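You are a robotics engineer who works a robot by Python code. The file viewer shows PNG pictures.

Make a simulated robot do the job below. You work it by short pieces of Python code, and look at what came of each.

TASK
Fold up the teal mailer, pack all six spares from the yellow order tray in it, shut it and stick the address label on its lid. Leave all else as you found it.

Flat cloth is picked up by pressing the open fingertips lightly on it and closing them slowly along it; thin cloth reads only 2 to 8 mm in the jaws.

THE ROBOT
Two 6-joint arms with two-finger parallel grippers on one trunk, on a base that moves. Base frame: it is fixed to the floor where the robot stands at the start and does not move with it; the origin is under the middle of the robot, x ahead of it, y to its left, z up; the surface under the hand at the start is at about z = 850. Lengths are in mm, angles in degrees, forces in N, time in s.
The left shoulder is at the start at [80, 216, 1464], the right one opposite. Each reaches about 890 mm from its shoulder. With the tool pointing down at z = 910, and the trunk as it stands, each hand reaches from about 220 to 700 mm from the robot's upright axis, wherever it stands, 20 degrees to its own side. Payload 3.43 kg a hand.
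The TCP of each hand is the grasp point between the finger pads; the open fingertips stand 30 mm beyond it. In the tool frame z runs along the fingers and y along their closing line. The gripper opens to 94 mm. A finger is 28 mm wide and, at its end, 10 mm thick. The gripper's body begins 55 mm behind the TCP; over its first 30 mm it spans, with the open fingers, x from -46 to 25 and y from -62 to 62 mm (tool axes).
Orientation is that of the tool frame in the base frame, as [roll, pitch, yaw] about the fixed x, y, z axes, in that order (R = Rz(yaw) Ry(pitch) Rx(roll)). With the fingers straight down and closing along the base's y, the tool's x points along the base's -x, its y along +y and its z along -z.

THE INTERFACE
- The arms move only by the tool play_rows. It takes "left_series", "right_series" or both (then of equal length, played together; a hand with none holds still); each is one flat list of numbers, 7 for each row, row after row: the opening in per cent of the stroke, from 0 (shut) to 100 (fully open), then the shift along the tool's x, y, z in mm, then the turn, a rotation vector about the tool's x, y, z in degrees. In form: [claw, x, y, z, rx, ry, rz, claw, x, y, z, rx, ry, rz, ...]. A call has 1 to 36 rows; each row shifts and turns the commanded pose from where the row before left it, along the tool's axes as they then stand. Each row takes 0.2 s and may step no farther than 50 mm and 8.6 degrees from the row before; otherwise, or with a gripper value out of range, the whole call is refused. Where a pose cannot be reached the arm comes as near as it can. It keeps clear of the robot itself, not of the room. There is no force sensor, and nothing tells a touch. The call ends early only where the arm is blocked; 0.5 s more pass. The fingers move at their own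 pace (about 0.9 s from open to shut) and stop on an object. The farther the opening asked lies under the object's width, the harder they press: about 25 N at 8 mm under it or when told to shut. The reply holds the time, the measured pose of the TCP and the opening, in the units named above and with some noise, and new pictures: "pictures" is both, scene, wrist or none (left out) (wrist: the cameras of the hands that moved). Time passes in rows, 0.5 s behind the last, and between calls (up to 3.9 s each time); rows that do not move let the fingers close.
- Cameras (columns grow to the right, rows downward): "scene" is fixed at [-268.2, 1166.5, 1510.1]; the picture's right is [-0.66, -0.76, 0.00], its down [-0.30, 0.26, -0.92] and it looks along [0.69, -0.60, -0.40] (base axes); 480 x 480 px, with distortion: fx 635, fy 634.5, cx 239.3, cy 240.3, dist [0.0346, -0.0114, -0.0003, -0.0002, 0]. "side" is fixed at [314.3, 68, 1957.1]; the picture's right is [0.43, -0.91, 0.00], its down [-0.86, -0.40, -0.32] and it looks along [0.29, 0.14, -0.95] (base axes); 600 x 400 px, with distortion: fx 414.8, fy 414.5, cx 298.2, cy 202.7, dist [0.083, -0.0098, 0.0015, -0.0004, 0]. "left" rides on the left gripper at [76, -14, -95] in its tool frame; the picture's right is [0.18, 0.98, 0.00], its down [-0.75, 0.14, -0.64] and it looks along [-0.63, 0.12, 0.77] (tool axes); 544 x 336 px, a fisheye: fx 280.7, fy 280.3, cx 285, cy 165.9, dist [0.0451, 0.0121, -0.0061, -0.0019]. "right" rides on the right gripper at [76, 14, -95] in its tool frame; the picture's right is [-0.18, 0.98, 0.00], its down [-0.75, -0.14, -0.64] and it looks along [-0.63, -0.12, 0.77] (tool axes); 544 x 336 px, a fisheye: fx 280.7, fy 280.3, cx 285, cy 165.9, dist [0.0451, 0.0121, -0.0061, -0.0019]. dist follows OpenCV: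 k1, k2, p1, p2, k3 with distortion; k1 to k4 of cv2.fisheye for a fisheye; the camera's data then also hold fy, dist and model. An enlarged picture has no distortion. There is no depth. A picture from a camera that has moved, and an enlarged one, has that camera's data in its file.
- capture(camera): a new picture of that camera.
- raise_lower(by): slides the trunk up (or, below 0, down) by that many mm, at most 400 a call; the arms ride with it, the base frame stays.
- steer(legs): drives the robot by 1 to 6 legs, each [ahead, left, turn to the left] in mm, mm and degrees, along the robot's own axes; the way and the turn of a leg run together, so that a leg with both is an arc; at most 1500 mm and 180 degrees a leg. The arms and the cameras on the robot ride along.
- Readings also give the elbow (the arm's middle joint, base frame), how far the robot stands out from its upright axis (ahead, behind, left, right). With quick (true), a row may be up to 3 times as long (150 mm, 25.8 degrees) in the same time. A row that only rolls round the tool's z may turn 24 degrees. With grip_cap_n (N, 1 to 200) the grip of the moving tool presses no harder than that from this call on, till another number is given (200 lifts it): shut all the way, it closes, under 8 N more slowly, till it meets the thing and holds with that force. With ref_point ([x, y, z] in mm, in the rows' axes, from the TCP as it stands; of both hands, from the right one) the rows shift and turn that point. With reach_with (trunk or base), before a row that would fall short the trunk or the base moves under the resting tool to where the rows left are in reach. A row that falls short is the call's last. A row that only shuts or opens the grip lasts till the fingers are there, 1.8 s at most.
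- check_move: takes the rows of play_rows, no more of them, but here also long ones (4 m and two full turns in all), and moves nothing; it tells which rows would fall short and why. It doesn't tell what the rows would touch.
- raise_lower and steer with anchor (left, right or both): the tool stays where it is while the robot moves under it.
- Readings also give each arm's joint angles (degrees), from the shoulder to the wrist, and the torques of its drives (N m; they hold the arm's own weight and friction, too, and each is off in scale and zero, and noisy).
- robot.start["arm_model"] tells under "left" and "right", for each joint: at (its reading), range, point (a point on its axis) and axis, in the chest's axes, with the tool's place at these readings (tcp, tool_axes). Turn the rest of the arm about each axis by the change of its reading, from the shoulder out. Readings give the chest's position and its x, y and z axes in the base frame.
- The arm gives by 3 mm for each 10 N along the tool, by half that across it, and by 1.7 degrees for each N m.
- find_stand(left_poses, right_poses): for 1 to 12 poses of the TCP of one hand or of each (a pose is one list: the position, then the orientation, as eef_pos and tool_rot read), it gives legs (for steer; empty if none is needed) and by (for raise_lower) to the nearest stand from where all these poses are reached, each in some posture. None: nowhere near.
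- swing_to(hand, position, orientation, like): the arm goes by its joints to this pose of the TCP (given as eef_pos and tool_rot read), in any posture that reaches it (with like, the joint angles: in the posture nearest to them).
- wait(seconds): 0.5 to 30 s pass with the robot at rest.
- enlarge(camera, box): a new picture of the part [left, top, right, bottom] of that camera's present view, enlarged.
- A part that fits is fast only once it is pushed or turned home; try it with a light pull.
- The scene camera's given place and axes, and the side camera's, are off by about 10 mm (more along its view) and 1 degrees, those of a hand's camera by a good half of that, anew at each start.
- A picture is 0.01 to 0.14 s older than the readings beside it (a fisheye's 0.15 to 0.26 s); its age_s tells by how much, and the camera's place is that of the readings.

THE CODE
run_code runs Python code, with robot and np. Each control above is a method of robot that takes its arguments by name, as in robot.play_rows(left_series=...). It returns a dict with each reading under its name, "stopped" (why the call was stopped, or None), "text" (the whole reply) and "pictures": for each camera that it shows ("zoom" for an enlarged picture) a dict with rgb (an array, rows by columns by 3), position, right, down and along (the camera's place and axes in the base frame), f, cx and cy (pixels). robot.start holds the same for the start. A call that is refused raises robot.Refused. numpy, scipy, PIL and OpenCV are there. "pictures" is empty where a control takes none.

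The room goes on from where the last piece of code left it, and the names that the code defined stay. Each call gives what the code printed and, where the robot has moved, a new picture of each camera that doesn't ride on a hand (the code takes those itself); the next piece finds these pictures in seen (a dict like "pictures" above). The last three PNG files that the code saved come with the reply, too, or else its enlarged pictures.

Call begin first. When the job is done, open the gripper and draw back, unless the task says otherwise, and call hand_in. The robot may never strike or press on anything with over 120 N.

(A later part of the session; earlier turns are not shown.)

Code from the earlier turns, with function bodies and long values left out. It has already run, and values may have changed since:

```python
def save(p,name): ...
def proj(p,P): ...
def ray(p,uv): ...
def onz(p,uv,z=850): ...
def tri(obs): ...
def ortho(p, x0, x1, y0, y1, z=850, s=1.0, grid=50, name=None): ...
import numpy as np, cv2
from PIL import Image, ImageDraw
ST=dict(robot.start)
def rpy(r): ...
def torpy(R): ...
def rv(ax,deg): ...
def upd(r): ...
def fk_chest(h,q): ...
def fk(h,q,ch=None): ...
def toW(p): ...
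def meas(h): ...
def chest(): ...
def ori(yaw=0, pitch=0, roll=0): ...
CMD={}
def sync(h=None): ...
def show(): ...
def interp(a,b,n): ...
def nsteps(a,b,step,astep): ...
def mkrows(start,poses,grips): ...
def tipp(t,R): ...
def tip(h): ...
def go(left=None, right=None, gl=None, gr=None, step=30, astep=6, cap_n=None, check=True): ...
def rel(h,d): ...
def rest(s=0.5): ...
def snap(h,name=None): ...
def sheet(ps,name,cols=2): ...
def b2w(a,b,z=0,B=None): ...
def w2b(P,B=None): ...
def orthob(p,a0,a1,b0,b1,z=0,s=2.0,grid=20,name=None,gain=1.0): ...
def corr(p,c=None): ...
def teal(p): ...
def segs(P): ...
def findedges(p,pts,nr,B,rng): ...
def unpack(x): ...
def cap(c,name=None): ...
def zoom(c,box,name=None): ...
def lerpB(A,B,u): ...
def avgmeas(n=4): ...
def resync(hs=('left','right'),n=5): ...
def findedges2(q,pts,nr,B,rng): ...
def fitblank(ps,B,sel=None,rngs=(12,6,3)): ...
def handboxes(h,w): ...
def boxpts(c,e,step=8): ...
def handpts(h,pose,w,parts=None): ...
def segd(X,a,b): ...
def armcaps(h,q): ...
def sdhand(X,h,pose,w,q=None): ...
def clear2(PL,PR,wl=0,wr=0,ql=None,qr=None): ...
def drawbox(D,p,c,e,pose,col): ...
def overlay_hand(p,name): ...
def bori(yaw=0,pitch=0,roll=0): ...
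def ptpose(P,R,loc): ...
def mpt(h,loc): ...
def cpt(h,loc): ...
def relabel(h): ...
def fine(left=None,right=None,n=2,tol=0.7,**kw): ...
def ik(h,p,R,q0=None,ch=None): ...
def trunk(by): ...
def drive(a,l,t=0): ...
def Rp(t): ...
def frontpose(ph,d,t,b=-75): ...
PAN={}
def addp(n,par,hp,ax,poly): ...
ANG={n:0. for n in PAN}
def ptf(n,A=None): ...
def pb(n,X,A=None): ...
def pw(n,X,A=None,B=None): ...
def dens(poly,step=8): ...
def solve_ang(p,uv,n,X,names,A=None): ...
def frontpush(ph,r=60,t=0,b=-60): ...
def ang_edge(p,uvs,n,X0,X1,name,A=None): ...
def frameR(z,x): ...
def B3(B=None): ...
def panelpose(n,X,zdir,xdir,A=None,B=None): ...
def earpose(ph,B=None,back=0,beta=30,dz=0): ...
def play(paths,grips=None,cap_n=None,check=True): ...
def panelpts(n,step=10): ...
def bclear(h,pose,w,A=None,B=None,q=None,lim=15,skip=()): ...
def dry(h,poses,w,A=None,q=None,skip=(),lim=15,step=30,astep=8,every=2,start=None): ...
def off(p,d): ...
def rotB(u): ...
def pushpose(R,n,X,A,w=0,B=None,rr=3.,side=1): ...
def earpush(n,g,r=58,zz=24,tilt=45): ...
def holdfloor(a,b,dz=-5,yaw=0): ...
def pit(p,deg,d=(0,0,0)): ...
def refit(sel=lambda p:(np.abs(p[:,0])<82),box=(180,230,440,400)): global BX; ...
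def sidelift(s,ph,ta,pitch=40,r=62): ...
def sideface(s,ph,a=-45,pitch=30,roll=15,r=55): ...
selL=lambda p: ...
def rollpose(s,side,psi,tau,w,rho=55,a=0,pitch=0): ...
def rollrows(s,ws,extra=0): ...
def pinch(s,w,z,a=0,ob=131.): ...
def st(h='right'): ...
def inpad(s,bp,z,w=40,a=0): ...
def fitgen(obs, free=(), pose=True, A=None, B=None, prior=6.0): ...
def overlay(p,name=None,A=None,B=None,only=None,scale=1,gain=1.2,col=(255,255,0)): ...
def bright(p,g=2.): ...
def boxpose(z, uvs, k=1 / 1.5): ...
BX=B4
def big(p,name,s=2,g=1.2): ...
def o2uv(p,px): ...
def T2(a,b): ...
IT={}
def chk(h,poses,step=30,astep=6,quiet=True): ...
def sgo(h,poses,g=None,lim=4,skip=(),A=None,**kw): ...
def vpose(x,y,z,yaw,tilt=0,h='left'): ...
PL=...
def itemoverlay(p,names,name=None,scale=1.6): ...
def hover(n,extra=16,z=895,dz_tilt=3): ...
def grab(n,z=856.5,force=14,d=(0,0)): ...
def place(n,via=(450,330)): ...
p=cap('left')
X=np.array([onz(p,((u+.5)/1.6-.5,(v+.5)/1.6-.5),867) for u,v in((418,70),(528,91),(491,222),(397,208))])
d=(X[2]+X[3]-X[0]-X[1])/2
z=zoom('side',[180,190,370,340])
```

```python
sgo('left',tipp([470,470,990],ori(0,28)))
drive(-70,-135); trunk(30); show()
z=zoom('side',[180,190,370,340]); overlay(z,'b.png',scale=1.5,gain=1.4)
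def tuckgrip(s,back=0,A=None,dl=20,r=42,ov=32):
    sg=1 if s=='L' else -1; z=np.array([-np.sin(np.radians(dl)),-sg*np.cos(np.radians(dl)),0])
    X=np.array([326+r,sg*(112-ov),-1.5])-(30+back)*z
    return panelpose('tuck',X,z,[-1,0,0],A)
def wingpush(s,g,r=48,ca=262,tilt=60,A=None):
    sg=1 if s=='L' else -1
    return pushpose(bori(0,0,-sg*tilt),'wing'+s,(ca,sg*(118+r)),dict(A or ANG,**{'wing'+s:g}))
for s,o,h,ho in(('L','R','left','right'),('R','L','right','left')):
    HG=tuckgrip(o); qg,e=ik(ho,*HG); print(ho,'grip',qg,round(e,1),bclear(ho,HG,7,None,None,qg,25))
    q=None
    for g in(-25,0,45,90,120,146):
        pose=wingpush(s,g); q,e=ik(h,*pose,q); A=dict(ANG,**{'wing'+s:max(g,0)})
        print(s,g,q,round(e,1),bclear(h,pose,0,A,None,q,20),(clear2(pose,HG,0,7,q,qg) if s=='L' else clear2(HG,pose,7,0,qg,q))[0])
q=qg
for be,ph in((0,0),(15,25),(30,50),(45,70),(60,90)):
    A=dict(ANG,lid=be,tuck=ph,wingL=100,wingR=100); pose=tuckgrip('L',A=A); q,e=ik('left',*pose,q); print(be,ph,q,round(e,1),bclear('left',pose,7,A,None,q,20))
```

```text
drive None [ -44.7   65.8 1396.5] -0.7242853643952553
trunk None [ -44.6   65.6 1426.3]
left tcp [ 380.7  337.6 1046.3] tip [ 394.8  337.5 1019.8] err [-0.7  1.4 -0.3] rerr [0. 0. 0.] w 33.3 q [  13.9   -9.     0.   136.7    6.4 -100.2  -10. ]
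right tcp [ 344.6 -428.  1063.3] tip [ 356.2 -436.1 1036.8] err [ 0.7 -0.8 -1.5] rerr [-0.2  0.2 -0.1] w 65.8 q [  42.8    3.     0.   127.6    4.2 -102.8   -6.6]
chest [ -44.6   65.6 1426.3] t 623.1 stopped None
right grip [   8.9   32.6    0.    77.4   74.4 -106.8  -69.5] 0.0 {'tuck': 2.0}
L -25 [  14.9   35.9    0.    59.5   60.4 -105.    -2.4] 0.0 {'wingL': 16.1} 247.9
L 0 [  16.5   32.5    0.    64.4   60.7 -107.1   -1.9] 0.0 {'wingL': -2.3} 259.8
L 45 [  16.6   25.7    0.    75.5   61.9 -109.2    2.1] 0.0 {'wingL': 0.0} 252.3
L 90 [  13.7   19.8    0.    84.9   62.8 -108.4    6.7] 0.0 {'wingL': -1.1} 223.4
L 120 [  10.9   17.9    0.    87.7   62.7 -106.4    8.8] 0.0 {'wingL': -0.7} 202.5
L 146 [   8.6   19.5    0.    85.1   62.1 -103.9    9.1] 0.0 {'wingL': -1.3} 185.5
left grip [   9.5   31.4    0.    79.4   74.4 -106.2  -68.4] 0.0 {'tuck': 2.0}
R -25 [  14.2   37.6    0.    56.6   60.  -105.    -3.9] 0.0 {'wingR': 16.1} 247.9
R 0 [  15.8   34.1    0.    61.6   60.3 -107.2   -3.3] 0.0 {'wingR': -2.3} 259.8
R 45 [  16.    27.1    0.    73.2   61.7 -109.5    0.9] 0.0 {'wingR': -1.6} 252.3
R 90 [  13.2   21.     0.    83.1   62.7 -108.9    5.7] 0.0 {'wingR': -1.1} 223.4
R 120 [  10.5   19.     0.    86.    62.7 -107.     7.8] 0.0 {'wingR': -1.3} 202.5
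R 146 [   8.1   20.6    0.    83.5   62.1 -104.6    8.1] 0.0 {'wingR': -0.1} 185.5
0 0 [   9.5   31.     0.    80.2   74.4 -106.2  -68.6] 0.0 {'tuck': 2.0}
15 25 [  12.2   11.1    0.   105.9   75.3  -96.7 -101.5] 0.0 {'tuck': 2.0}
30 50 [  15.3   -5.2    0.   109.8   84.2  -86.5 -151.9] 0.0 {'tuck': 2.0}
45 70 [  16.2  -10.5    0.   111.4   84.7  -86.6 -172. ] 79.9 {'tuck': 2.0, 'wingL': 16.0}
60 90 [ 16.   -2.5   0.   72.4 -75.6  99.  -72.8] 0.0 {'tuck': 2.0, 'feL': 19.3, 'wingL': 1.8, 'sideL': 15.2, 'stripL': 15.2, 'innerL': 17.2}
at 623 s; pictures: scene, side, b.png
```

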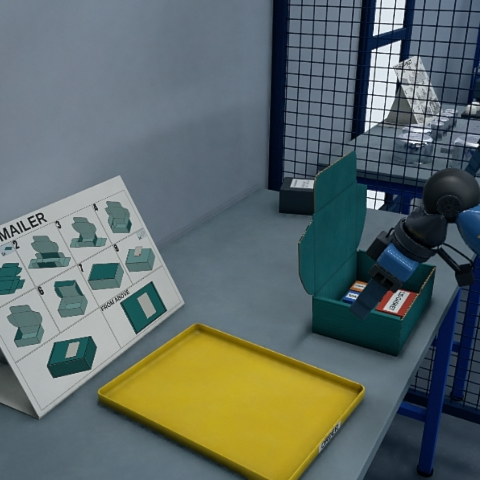

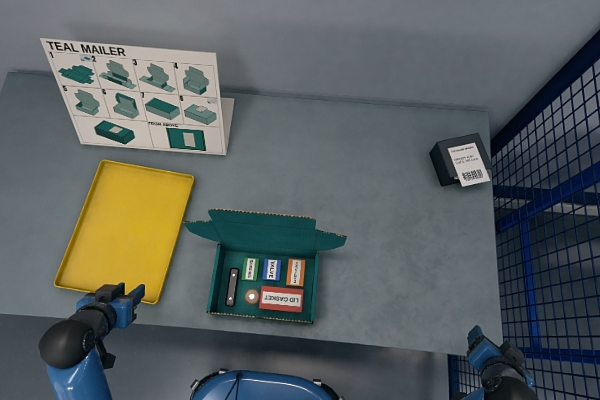

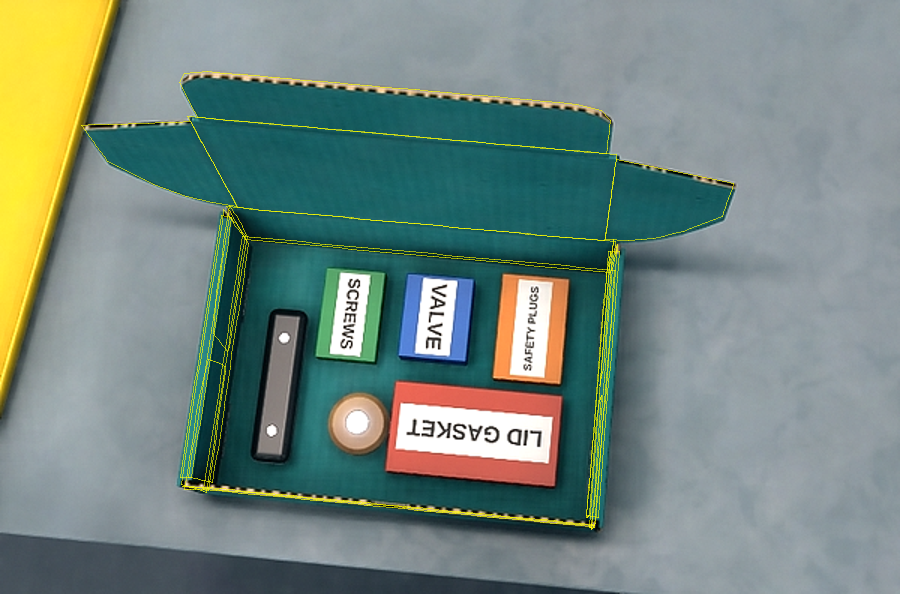

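```python
def tuckgrip(s,back=0,A=None,dl=20,r=42,ov=32,cam=-1):
    sg=1 if s=='L' else -1; z=np.array([-np.sin(np.radians(dl)),-sg*np.cos(np.radians(dl)),0])
    X=np.array([326+r,sg*(112-ov),-1.5])-(30+back)*z
    return panelpose('tuck',X,z,[cam,0,0],A)
mid=tipp([480,-220,1100],ori(45,45))
sgo('right',[mid,tuckgrip('R',70)],45,lim=12)
sgo('right',tuckgrip('R'),lim=8,step=15); st('right')
overlay(cap('right'),'a.png',scale=1.4)
p0=wingpush('L',-25)
sgo('left',[pit(p0,25,[-130,90,10]),pit(p0,6,[0,70,0]),p0],0,lim=10); st('left')
```

```text
right err [ 1.4 -1.  -1.2] tip [107.1 -81.  280.4] w 42.5 [ 0.7 15.5  1.1  6.   1.2  0.1 -0. ]
left err [ 1.2  0.6 -0.6] tip [133.9 155.  176.6] w 0.0 [ 0.7 21.8  0.5  8.8  1.4 -0.1  0. ]
at 634 s; pictures: scene, side, a.png
```

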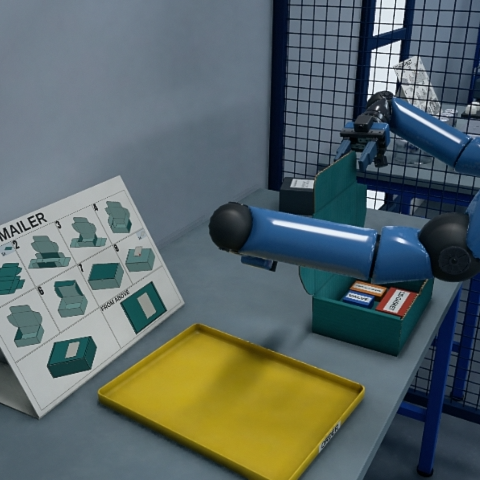

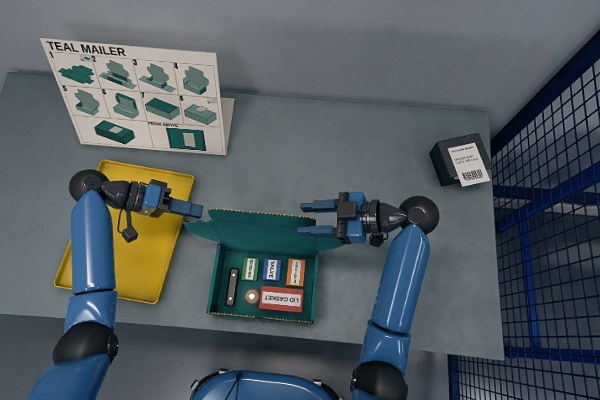

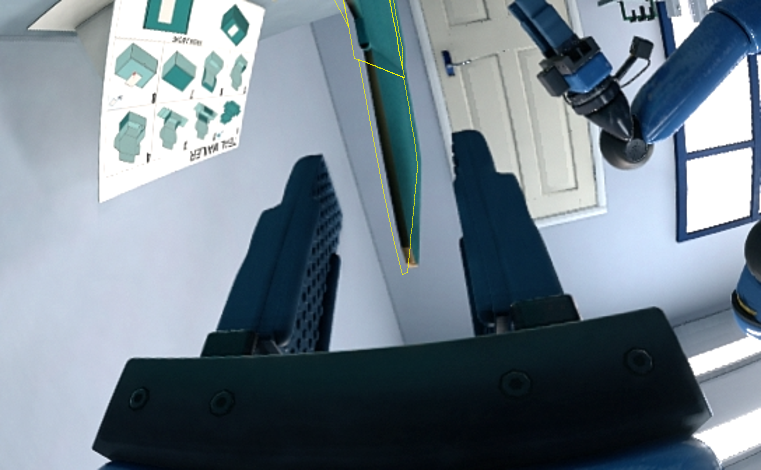

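```python
go(gr=0,cap_n=200); print(ST['right_grip_width'])
play({'left':[wingpush('L',g) for g in np.arange(-19,146.1,5)]}); st('left')
ANG['wingL']=146; a=overlay(zoom('side',[180,190,370,340]),gain=1.4)
play({'left':[wingpush('L',g) for g in (135,122,110,98,85,70)]}); rest(.5)
ANG['wingL']=98; z=zoom('side',[180,190,370,340]); sheet([a,overlay(z,gain=1.4)],'a.png'); zz=zoom('side',[200,195,270,265]); overlay(zz,'b.png',scale=1.4,only=['wingL','lid'])
```

```text
6.5
left err [-1.2  6.9  0.3] tip [ 54.6  88.2 171.7] w 0.0 [-5.  17.1  0.3  8.   2.2  1.8  0. ]
at 645 s; pictures: scene, side, a.png, b.png
```

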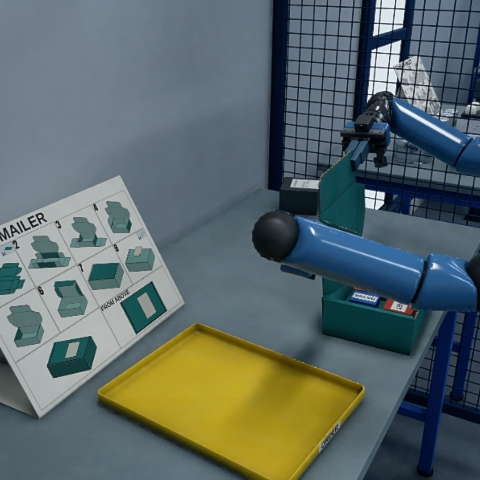

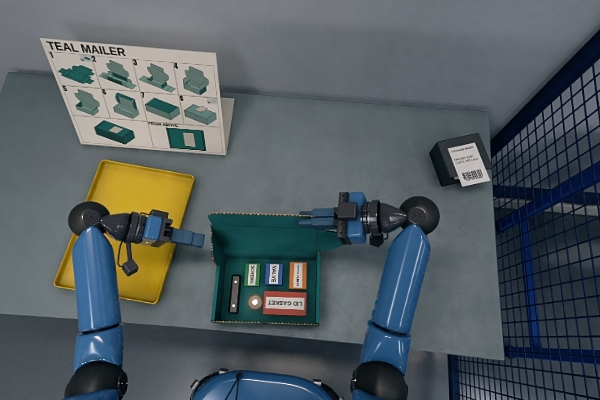

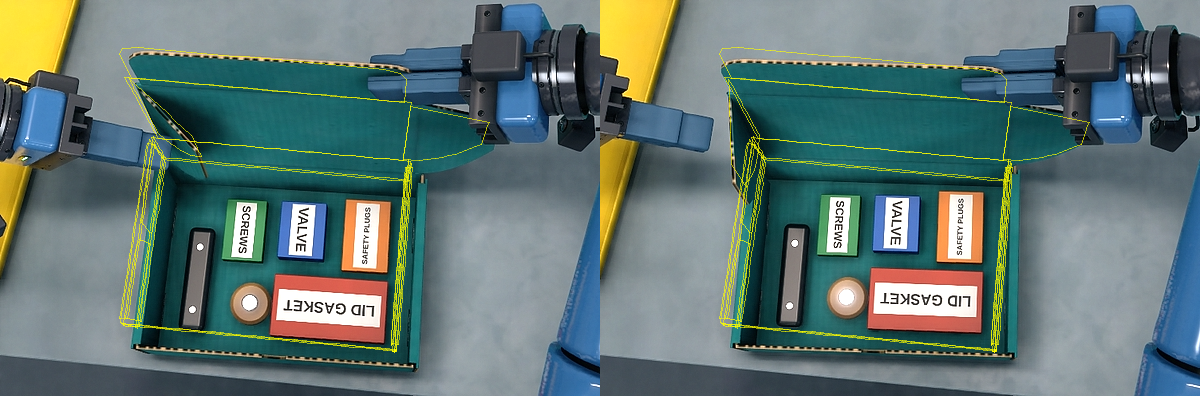

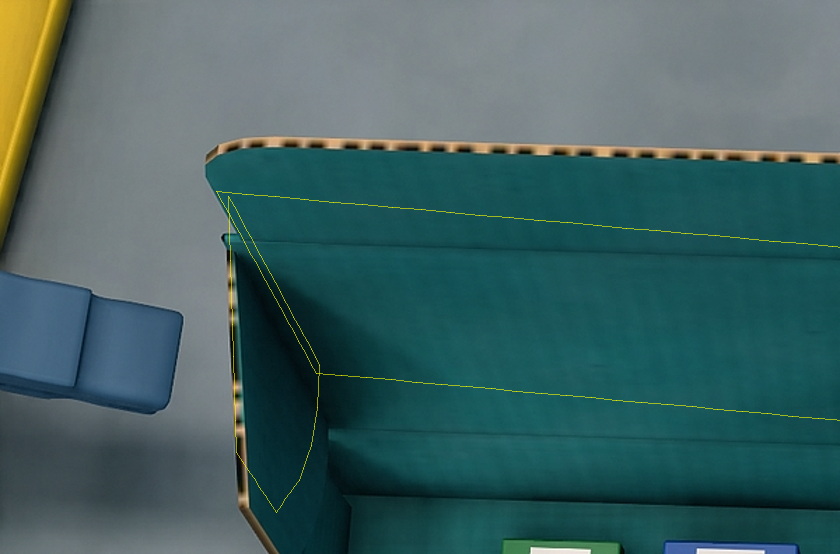

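```python
z=zoom('side',[190,200,340,335]); Image.fromarray(bright(z,1.5)).resize((1200,792),Image.BICUBIC).save('a.png'); print(z['rgb'].shape); st('right')
Image.fromarray(bright(cap('left'),1.3)).resize((870,537)).save('b.png')
```

```text
(396, 600, 3)
right err [ 1.6 -1.1 -0.8] tip [107.1 -81.1 281.1] w 6.6 [-0.6 15.8  0.8  5.6  1.1  0.3 -0.1]
at 645 s; pictures: a.png, b.png
```

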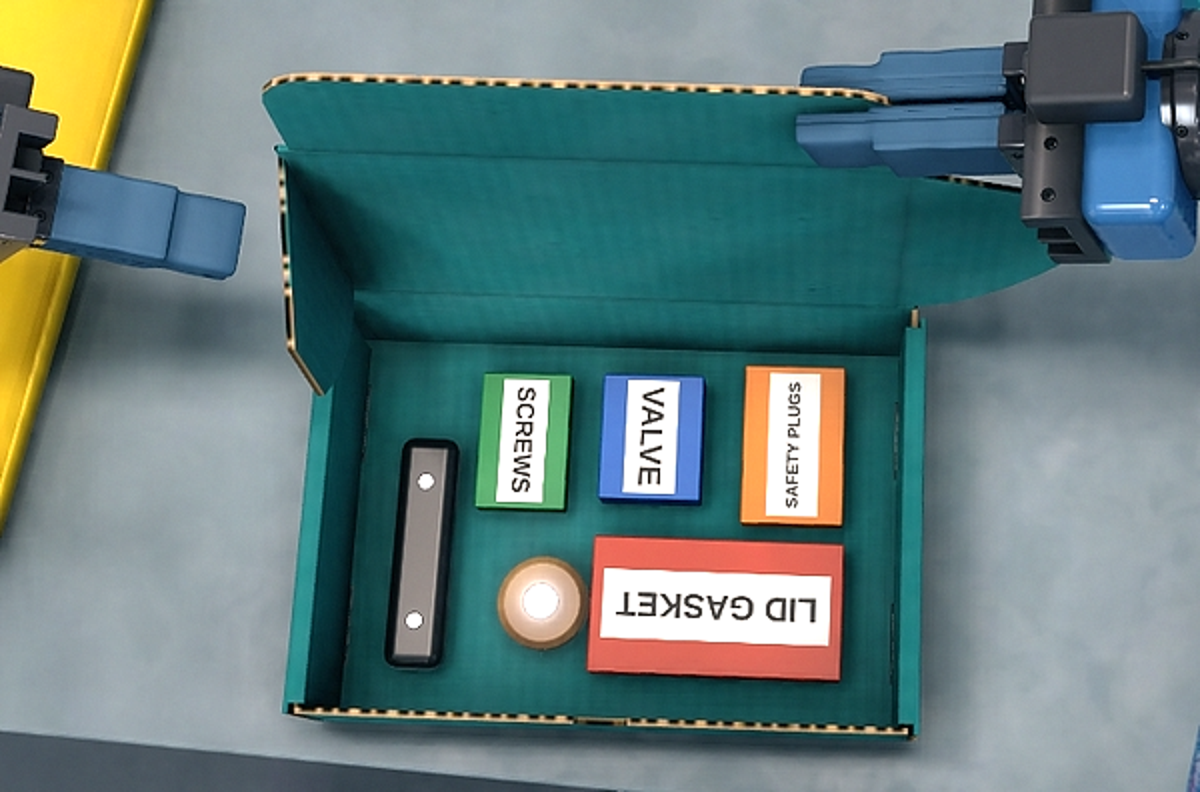

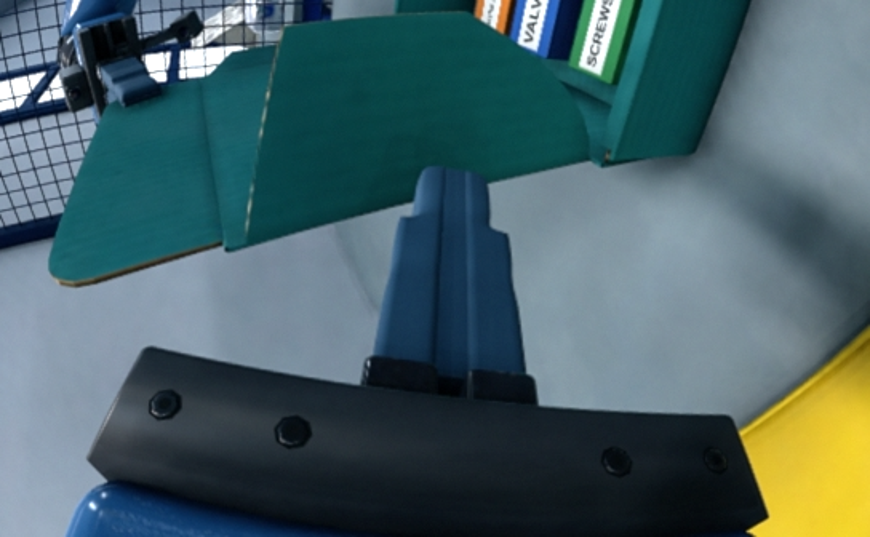

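```python
pl=cap('left')
def S(u,v,s): return ((u+.5)/s-.5,(v+.5)/s-.5)
PAN['base']['top']=None
obs=[(z,S(283,712,2),'base',[-85.5,129.7,77]),(z,S(916,738,2),'base',[-85.5,-129.7,77]),(z,S(926,322,2),'base',[85.5,-129.7,77]),
     (z,S(400,79,2),'tuck',[396.7,-100,-1.5],[396.7,100,-1.5]),(z,S(750,91,2),'tuck',[396.7,-100,-1.5],[396.7,100,-1.5]),
     (z,S(450,155,2),'lid',[326,-100,0],[326,100,0]),(z,S(780,168,2),'lid',[326,-100,0],[326,100,0]),
     (z,S(450,294,2),'back',[160,-100,0],[160,100,0]),(z,S(850,306,2),'back',[160,-100,0],[160,100,0]),
     (z,S(291,347,2),'wingL',[295,185,-1.5]),(z,S(321,393,2),'wingL',[232,185,-1.5]),
     (pl,S(285,27,1.6),'wingL',[295,185,-2.5]),(pl,S(472,13,1.6),'wingL',[232,185,-2.5]),(pl,S(228,250,1.6),'lid',[326,118,-3]),
     (z,S(450,716,2),'front',[-161.3,-100,-1.5],[-161.3,100,-1.5]),(z,S(800,727,2),'front',[-161.3,-100,-1.5],[-161.3,100,-1.5])]
B_,A=fitgen(obs,['front','back','lid','tuck','wingL'],B=dict(BX,c=BX['c']+[-15,-8],th=3.),prior=20)
sheet([overlay(z,A=A,B=B_,gain=1.4),overlay(pl,A=A,B=B_)],'a.png')
```

```text
pose [436.3  50.2] 3.2 {'front': np.float64(90.4), 'back': np.float64(83.7), 'lid': np.float64(0.5), 'tuck': np.float64(0.6), 'wingL': np.float64(96.3)} res [-0.9 -0.7 -0.2  0.9  0.2  0.   0.1  0.5  0.  -0.   0.  -0.5  0.2  0.4 -0.5 -0.1  0.4  0.1 -0.1  0.3  0.1  0.  -0.1  0.3  0.1  0.  -0.   0.4  0.3  0.   0.4
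 -0.4]
at 645 s; pictures: a.png
```

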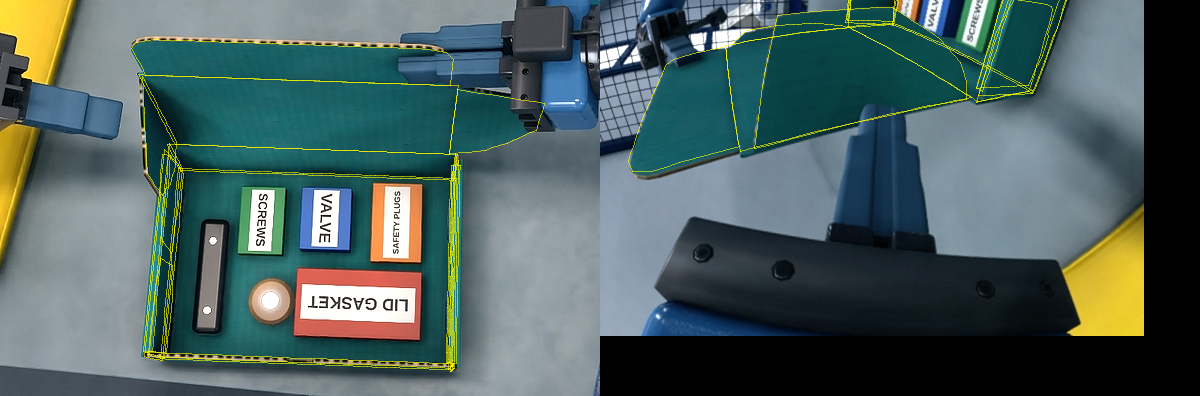

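```python
BX=B_; ANG.update(A)
go(gr=45); p=CMD['right']; go(right=(p[0]-70*p[1][:,2],p[1]),left=rel('left',[0,50,0]),step=20)
sgo('right',[tipp([420,-190,1080],ori(40,40)),tipp(b2w(-20,-125,125),bori(0,15)),tipp(b2w(-5,-125,90),bori(0,6))],40,lim=8)
go(right=tipp(b2w(-5,-125,38),bori(0)),step=12); go(gr=0); st('right')
B4=dict(c=np.array([462.,60.]),th=0.,z=853.)
play({'right':[tipp(b2w(-5,-125,38.5,lerpB(BX,B4,u)),ori(lerpB(BX,B4,u)['th'])) for u in np.linspace(0,1,7)[1:]]}); st('right')
go(gr=40); BX=B4
go(right=[tipp(b2w(-5,-125,90),bori(0,6)),tipp(b2w(-30,-230,130),bori(0,20,15))],step=20)
z=zoom('side',[190,185,340,320]); overlay(z,'a.png',scale=2,gain=1.4)
```

```text
right err [ 0.1 -0.2 -2.1] tip [  -5.  -125.1   35.9] w 13.5 [-0.2 10.2  0.9  6.6  0.4  0.1  0. ]
right err [ 0.8 -1.1 -1.7] tip [  14.9 -117.1   36.8] w 13.5 [ 0.6 12.3  1.   6.5  0.  -0.2  0.1]
at 659 s; pictures: scene, side, a.png
```

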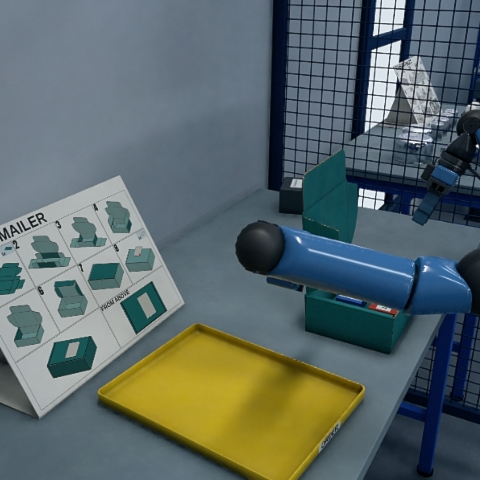

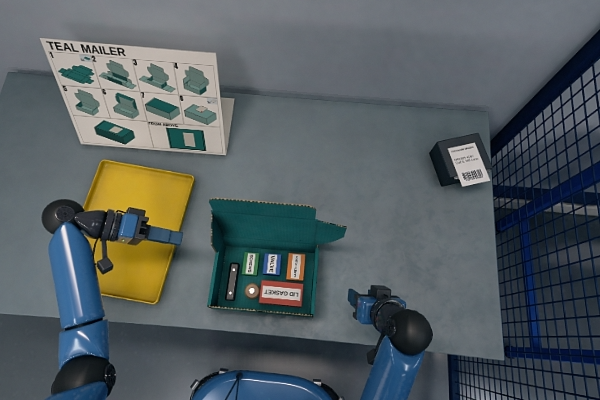

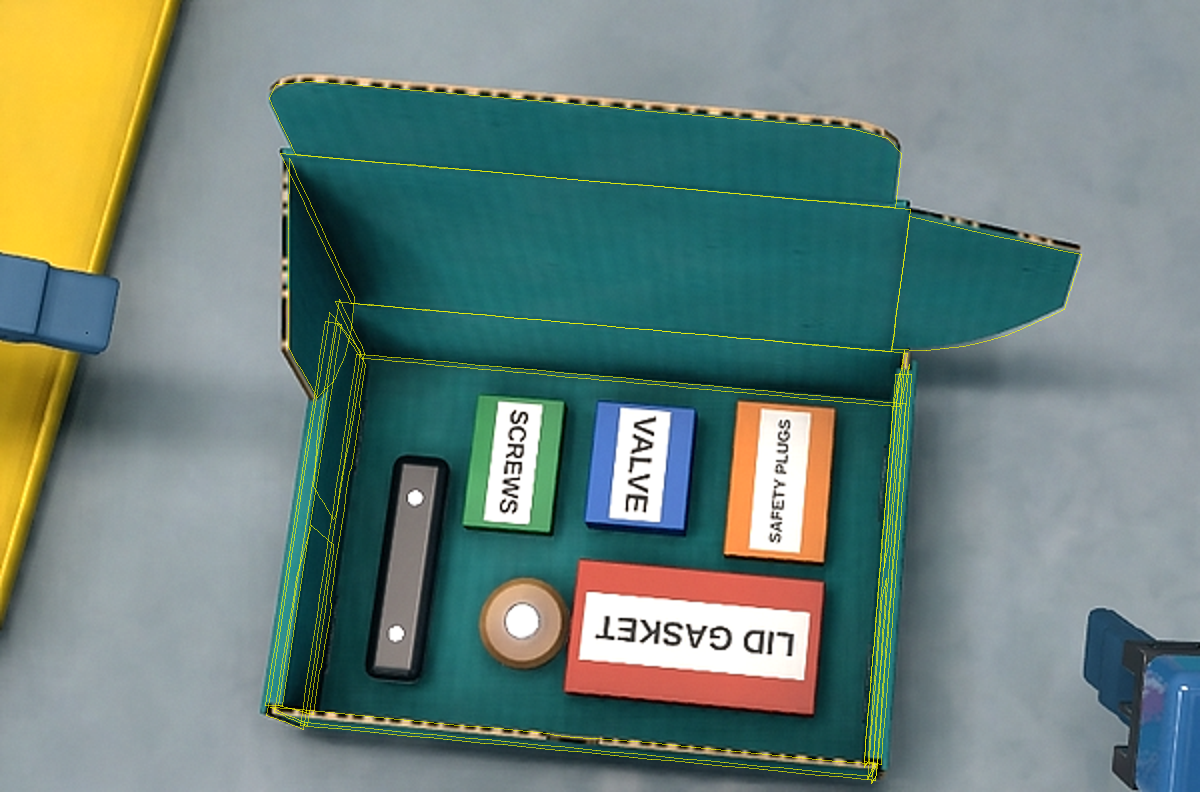

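```python
BX['c']=BX['c']+np.array([1.,0]); ANG['back']=83.5
TG=lambda back=0,A=None: tuckgrip('L',back,A,r=36,ov=55,cam=1)
q,e=ik('left',*TG(),np.array([9,31,0,79,74,-106,110.])); print(q,e)
for be,ph in((15,25),(30,50),(45,70),(60,90)):
    A=dict(ANG,lid=be,tuck=ph,wingL=96,wingR=96,back=88); pose=TG(0,A); q,e=ik('left',*pose,q); print(be,ph,q,round(e,1),bclear('left',pose,7,A,None,q,20))
pa=tipp([540,300,1110],frameR([0,-0.9,-0.42],[-1,0,0])); pb_=tipp([555,270,1135],frameR([0,-0.93,-0.36],[-0.7,-0.3,0.7]))
sgo('left',[pa,pb_,TG(95)],45,lim=12)
sgo('left',TG(),lim=8,step=15); st('left')
overlay(cap('left'),'a.png',scale=1.4)
p0=wingpush('R',-25,r=52)
sgo('right',[pit(p0,25,[-130,-90,10]),pit(p0,6,[0,-70,0]),p0],0,lim=10); st('right')
```

```text
[   6.8   34.1    0.    73.2   72.9 -103.1  109.8] 1.3532578815540741e-12
15 25 [  8.9  10.6   0.  104.8  74.  -92.7  75.9] 0.0 {'tuck': 2.0}
30 50 [ 11.   -4.9   0.  107.8  83.9 -81.8  25. ] 0.0 {'tuck': 2.0}
45 70 [ 11.9  -8.7   0.   94.5  98.3 -83.4 -26.9] 0.0 {'tuck': 2.0, 'wingL': 16.9}
60 90 [ 11.3  -1.1   0.   70.3 105.9 -95.6 -76.5] 0.0 {'front': 3.5, 'tuck': 2.0, 'feL': 2.4, 'wingL': 2.2, 'sideL': 0.4, 'stripL': 0.7, 'innerL': 7.4, 'table': 15.9}
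CHECK left hand would fall short: row 2, 3, 4 (row 2: joint 5 at its end (1 is at the shoulder); short by 16.0 mm and 1.0 degrees; another posture of the arm reaches the last pose; with reach_with the robot looks for a place from which the rows are in reach)
Traceback (most recent call last):
  File "code108", line 8, in <module>
    sgo('left',[pa,pb_,TG(95)],45,lim=12)
    ~~~^^^^^^^^^^^^^^^^^^^^^^^^^^^^^^^^^^
  File "code93", line 11, in sgo
    if not chk(h,poses): raise RuntimeError('check failed')
                         ^^^^^^^^^^^^^^^^^^^^^^^^^^^^^^^^^^
RuntimeError: check failed
at 659 s; pictures: scene, side
```

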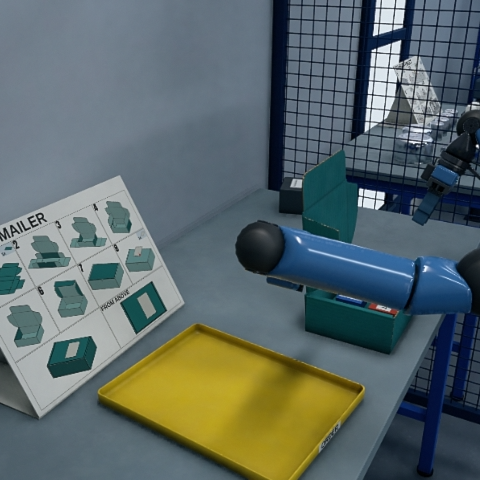

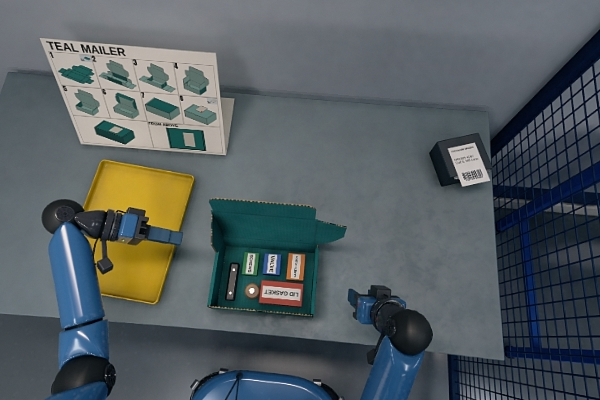

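```python
pa=tipp([540,255,1085],frameR([0.3,-0.87,-0.4],[-1,0,0])); pb_=tipp([560,235,1135],frameR([0.25,-0.9,-0.34],[-0.4,-0.3,0.9]))
sgo('left',[pa,pb_,TG(80)],45,lim=10)
sgo('left',TG(),lim=8,step=15); st('left')
overlay(cap('left'),'a.png',scale=1.4)
p0=wingpush('R',-25,r=52)
sgo('right',[pit(p0,25,[-130,-90,10]),pit(p0,10,[0,-60,0]),p0],0,lim=10); st('right')
```

```text
left err [ 0.2  2.1 -0.3] tip [113.8  59.1 274.5] w 42.9 [ 0.2 20.4  0.5  9.3  1.3  0.4  0.1]
right err [ 0.1 -0.5 -1.8] tip [ 140.4 -158.7  173.6] w 0.0 [-0.3 17.9  0.9  6.3  1.3 -0.2 -0. ]
at 669 s; pictures: scene, side, a.png
```

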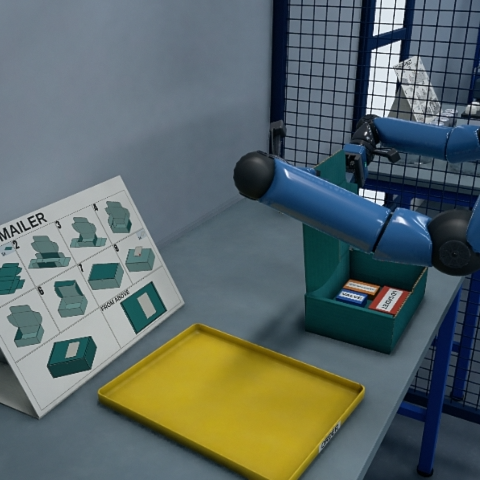

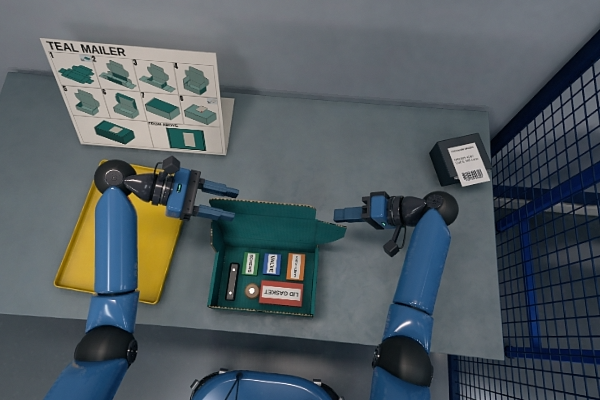

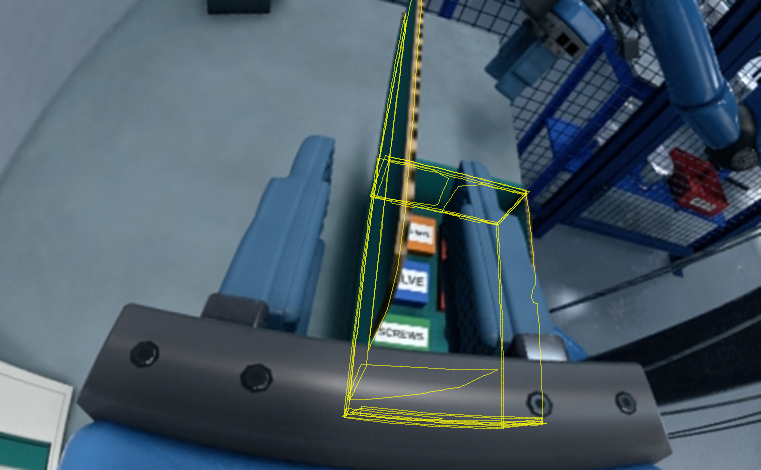

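```python
show()
print(BX, ANG)
p=zoom('side',[190,165,360,330],'a.png')
q=zoom('scene',[130,130,360,330],'b.png')
import inspect
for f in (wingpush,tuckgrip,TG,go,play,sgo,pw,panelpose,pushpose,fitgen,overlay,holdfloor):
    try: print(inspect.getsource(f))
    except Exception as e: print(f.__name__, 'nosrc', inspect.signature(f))
```

```text
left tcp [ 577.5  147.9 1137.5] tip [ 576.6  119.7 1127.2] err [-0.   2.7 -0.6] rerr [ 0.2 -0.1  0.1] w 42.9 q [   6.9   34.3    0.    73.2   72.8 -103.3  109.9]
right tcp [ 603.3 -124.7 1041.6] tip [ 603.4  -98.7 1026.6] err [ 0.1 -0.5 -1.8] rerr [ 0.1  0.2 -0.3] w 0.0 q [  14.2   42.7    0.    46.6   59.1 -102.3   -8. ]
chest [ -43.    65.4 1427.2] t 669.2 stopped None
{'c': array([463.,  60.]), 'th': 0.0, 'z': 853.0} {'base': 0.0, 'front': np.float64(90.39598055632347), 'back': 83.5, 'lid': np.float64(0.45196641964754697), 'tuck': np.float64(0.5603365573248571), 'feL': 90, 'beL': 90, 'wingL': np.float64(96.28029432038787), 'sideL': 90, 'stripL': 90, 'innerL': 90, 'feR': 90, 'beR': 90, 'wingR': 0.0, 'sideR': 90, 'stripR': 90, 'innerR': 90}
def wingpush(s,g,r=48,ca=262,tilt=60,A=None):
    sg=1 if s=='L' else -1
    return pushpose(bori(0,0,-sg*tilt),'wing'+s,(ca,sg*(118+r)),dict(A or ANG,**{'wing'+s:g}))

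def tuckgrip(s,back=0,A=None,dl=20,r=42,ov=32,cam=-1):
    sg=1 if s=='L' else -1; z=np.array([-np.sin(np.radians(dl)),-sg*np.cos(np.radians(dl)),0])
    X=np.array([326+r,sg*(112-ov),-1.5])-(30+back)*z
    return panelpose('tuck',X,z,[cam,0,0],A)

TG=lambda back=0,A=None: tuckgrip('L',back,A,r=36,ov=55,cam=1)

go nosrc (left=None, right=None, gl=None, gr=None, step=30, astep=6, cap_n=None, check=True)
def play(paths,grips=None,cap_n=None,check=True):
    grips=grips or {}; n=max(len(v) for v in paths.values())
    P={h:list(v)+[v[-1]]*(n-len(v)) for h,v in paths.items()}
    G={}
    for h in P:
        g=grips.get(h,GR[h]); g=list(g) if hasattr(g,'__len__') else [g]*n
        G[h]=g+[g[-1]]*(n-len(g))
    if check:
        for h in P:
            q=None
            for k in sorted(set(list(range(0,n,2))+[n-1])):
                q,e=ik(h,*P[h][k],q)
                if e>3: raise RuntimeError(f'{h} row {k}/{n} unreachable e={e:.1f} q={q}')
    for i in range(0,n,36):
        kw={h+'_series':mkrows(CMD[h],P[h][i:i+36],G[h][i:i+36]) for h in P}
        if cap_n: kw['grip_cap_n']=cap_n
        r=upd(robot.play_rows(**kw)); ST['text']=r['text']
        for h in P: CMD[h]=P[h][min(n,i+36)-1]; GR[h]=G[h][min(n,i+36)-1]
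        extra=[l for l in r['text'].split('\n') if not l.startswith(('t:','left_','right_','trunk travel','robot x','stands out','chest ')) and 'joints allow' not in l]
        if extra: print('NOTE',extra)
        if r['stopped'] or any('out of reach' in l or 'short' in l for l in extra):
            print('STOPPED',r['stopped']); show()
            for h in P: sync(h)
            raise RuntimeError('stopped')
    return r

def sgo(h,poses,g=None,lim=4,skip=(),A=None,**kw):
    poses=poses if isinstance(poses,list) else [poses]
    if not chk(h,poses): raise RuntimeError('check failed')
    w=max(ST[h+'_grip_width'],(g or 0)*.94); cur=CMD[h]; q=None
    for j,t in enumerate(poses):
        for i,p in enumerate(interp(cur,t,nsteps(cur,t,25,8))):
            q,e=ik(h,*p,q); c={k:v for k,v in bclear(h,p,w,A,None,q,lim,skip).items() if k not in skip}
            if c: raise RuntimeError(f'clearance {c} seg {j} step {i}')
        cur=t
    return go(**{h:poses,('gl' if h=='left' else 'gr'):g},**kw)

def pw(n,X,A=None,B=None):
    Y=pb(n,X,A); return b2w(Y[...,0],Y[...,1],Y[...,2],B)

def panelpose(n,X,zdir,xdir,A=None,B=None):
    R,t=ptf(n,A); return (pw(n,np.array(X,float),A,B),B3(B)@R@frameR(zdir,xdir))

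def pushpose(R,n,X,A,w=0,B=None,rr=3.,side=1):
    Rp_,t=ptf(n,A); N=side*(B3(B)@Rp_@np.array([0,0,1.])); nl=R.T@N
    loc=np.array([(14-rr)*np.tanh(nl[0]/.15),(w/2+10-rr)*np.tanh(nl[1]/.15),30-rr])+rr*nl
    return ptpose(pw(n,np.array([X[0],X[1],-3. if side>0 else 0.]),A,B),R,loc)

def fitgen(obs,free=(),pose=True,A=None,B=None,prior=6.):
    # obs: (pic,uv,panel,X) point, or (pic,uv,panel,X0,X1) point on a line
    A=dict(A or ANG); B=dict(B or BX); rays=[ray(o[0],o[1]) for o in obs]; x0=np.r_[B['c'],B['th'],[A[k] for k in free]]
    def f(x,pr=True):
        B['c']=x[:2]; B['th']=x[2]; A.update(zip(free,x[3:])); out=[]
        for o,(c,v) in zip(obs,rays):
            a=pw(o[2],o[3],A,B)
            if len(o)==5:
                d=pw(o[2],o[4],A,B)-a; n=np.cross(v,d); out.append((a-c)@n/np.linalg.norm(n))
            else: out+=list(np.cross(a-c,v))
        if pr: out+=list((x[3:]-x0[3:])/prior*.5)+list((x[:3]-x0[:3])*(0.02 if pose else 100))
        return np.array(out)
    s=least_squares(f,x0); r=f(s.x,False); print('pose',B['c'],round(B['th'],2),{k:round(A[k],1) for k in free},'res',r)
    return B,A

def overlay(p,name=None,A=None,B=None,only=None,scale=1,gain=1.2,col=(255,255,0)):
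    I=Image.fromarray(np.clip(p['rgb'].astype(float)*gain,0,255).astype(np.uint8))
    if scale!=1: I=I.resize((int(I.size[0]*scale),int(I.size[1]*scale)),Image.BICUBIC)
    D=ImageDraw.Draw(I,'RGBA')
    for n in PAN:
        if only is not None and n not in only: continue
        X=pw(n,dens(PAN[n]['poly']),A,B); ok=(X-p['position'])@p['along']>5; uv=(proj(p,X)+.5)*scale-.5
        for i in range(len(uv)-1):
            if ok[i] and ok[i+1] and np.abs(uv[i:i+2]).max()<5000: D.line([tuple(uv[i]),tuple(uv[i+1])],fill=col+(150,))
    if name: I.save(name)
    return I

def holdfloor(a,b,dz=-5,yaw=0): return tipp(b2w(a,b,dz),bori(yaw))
at 669 s; pictures: a.png, b.png
```

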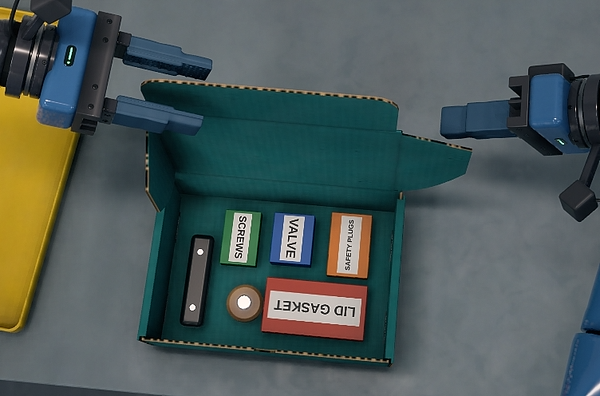

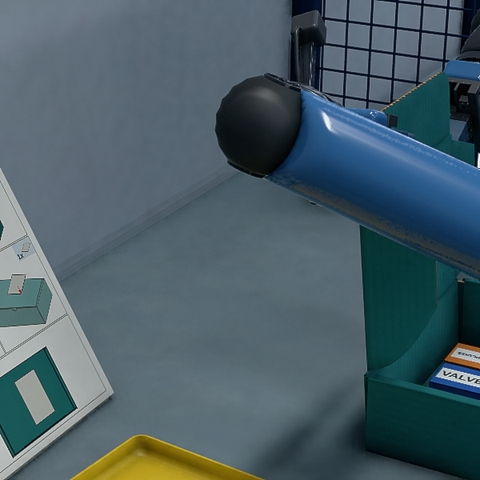

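```python
go(gl=0,cap_n=200)
st('left')
play({'right':[wingpush('R',g,r=52) for g in np.arange(-19,62,5)]})
show()
p=zoom('side',[190,165,360,330]); overlay(p,'a.png')
```

```text
left err [ 0.7  1.4 -2. ] tip [114.2  58.4 272.8] w 6.4 [ 0.3 22.3  0.3  9.9  1.7  0.5  0. ]
left tcp [ 577.4  148.7 1136.8] tip [ 576.1  120.6 1126.4] err [-0.1  3.5 -1.3] rerr [ 0.3  0.  -0.6] w 6.9 q [   7.    34.8    0.    72.3   72.8 -104.1  109.3]
right tcp [ 535.3 -116.2 1038. ] tip [ 535.4  -90.2 1023. ] err [ 1.1 -2.2 -2.5] rerr [ 0.   0.1 -0.1] w 0.0 q [  15.2   28.     0.    71.7   61.5 -108.4    0.9]
chest [ -42.9   65.8 1427.3] t 674.2 stopped None
at 674 s; pictures: scene, side, a.png
```

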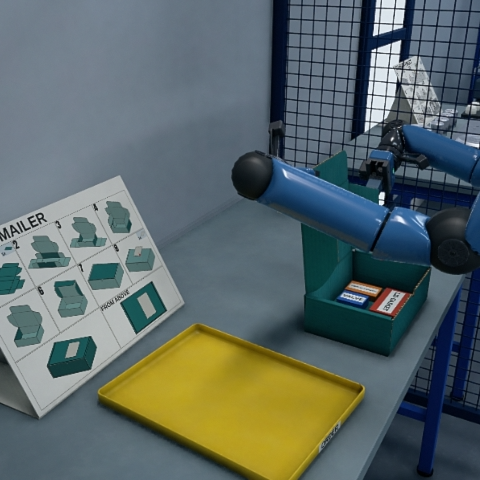

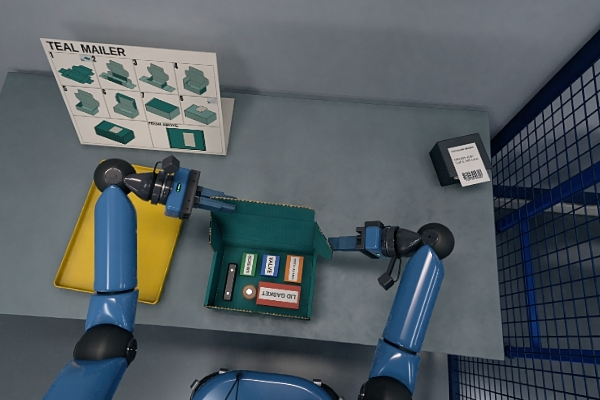

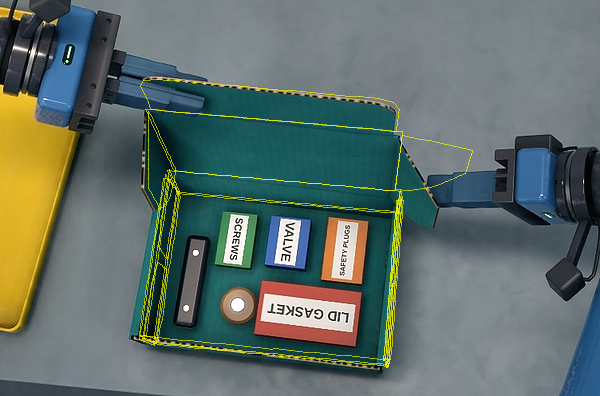

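```python
play({'right':[wingpush('R',g,r=52) for g in np.arange(66,122,5)]})
show()
p=zoom('side',[190,165,360,330]); overlay(p,'a.png',A=dict(ANG,wingR=121))
```

```text
left tcp [ 576.9  148.5 1137. ] tip [ 575.4  120.3 1126.6] err [-0.7  3.3 -1.1] rerr [ 0.4  0.2 -0.9] w 7.0 q [   7.    34.8    0.    72.3   72.8 -104.2  109.4]
right tcp [ 509.5  -62.4 1039.6] tip [ 509.7  -36.4 1024.6] err [ 0.7 -0.5 -1.3] rerr [ 0.1  0.1 -0.5] w 0.0 q [  10.1   21.5    0.    82.2   62.2 -105.7    7.1]
chest [ -42.7   65.8 1427.2] t 676.8 stopped None
at 677 s; pictures: scene, side, a.png
```

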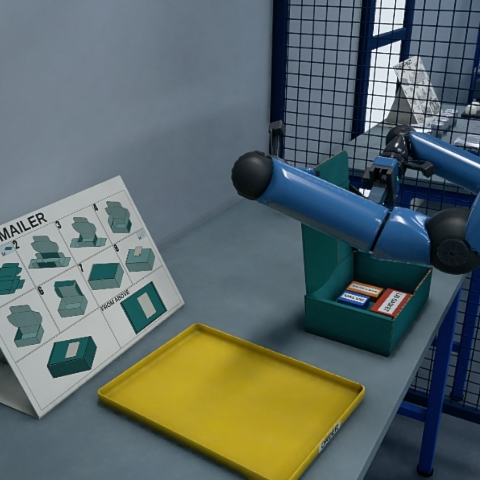

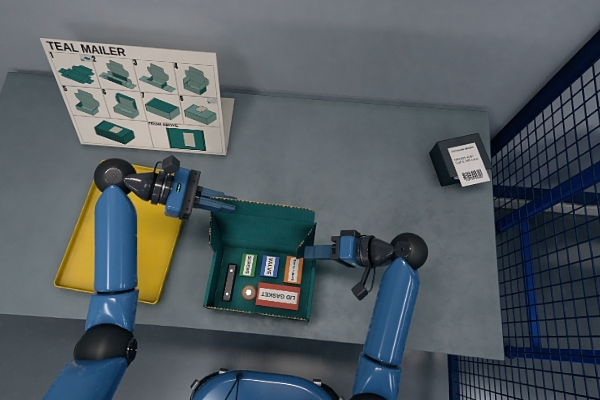

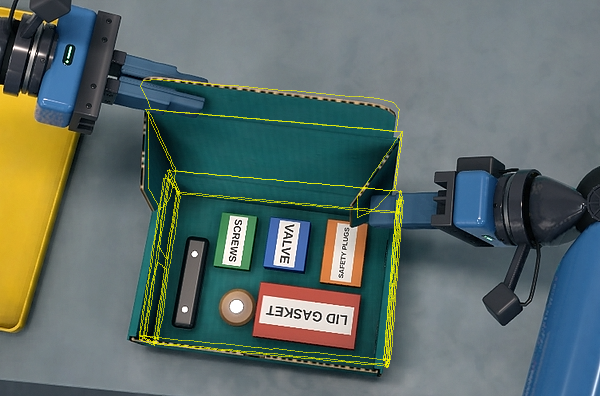

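```python
for n in ('front','stripL','stripR','wingR','wingL','tuck','lid'): print(n,np.round(PAN[n]['poly'],1).tolist())
p=zoom('side',[195,185,340,330]); 
B=dict(BX,c=np.array([459.,64]),th=-1.5)
overlay(p,'a.png',A=dict(ANG,wingR=121),B=B,scale=2,only=('front','stripL','stripR','wingR','wingL','tuck','lid','back'))
bright(p,'b.png') if False else None
Image.fromarray(np.clip(p['rgb']*1.5,0,255).astype(np.uint8)).resize((p['rgb'].shape[1]*2,p['rgb'].shape[0]*2),Image.BICUBIC).save('b.png')
```

```text
front [[-84.0, -125.5, 0.0], [-161.3, -125.5, 0.0], [-161.3, -10.0, 0.0], [-154.0, -7.0, 0.0], [-151.0, 0.0, 0.0], [-154.0, 7.0, 0.0], [-161.3, 10.0, 0.0], [-161.3, 125.5, 0.0], [-84.0, 125.5, 0.0]]
stripL [[-81.5, 206.0, 0.0], [-81.0, 213.0, 0.0], [81.0, 213.0, 0.0], [81.5, 206.0, 0.0]]
stripR [[-81.5, -206.0, 0.0], [-81.0, -213.0, 0.0], [81.0, -213.0, 0.0], [81.5, -206.0, 0.0]]
wingR [[163.0, -118.0, 0.0], [166.0, -133.0, 0.0], [175.0, -148.0, 0.0], [195.0, -165.0, 0.0], [232.0, -185.0, 0.0], [295.0, -185.0, 0.0], [318.0, -118.0, 0.0]]
wingL [[163.0, 118.0, 0.0], [166.0, 133.0, 0.0], [175.0, 148.0, 0.0], [195.0, 165.0, 0.0], [232.0, 185.0, 0.0], [295.0, 185.0, 0.0], [318.0, 118.0, 0.0]]
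tuck [[326.0, -112.3, 0.0], [378.0, -112.3, 0.0], [391.0, -107.0, 0.0], [396.7, -94.0, 0.0], [396.7, 94.0, 0.0], [391.0, 107.0, 0.0], [378.0, 112.3, 0.0], [326.0, 112.3, 0.0]]
lid [[160.0, -118.0, 0.0], [326.0, -118.0, 0.0], [326.0, 118.0, 0.0], [160.0, 118.0, 0.0]]
at 677 s; pictures: a.png, b.png
```

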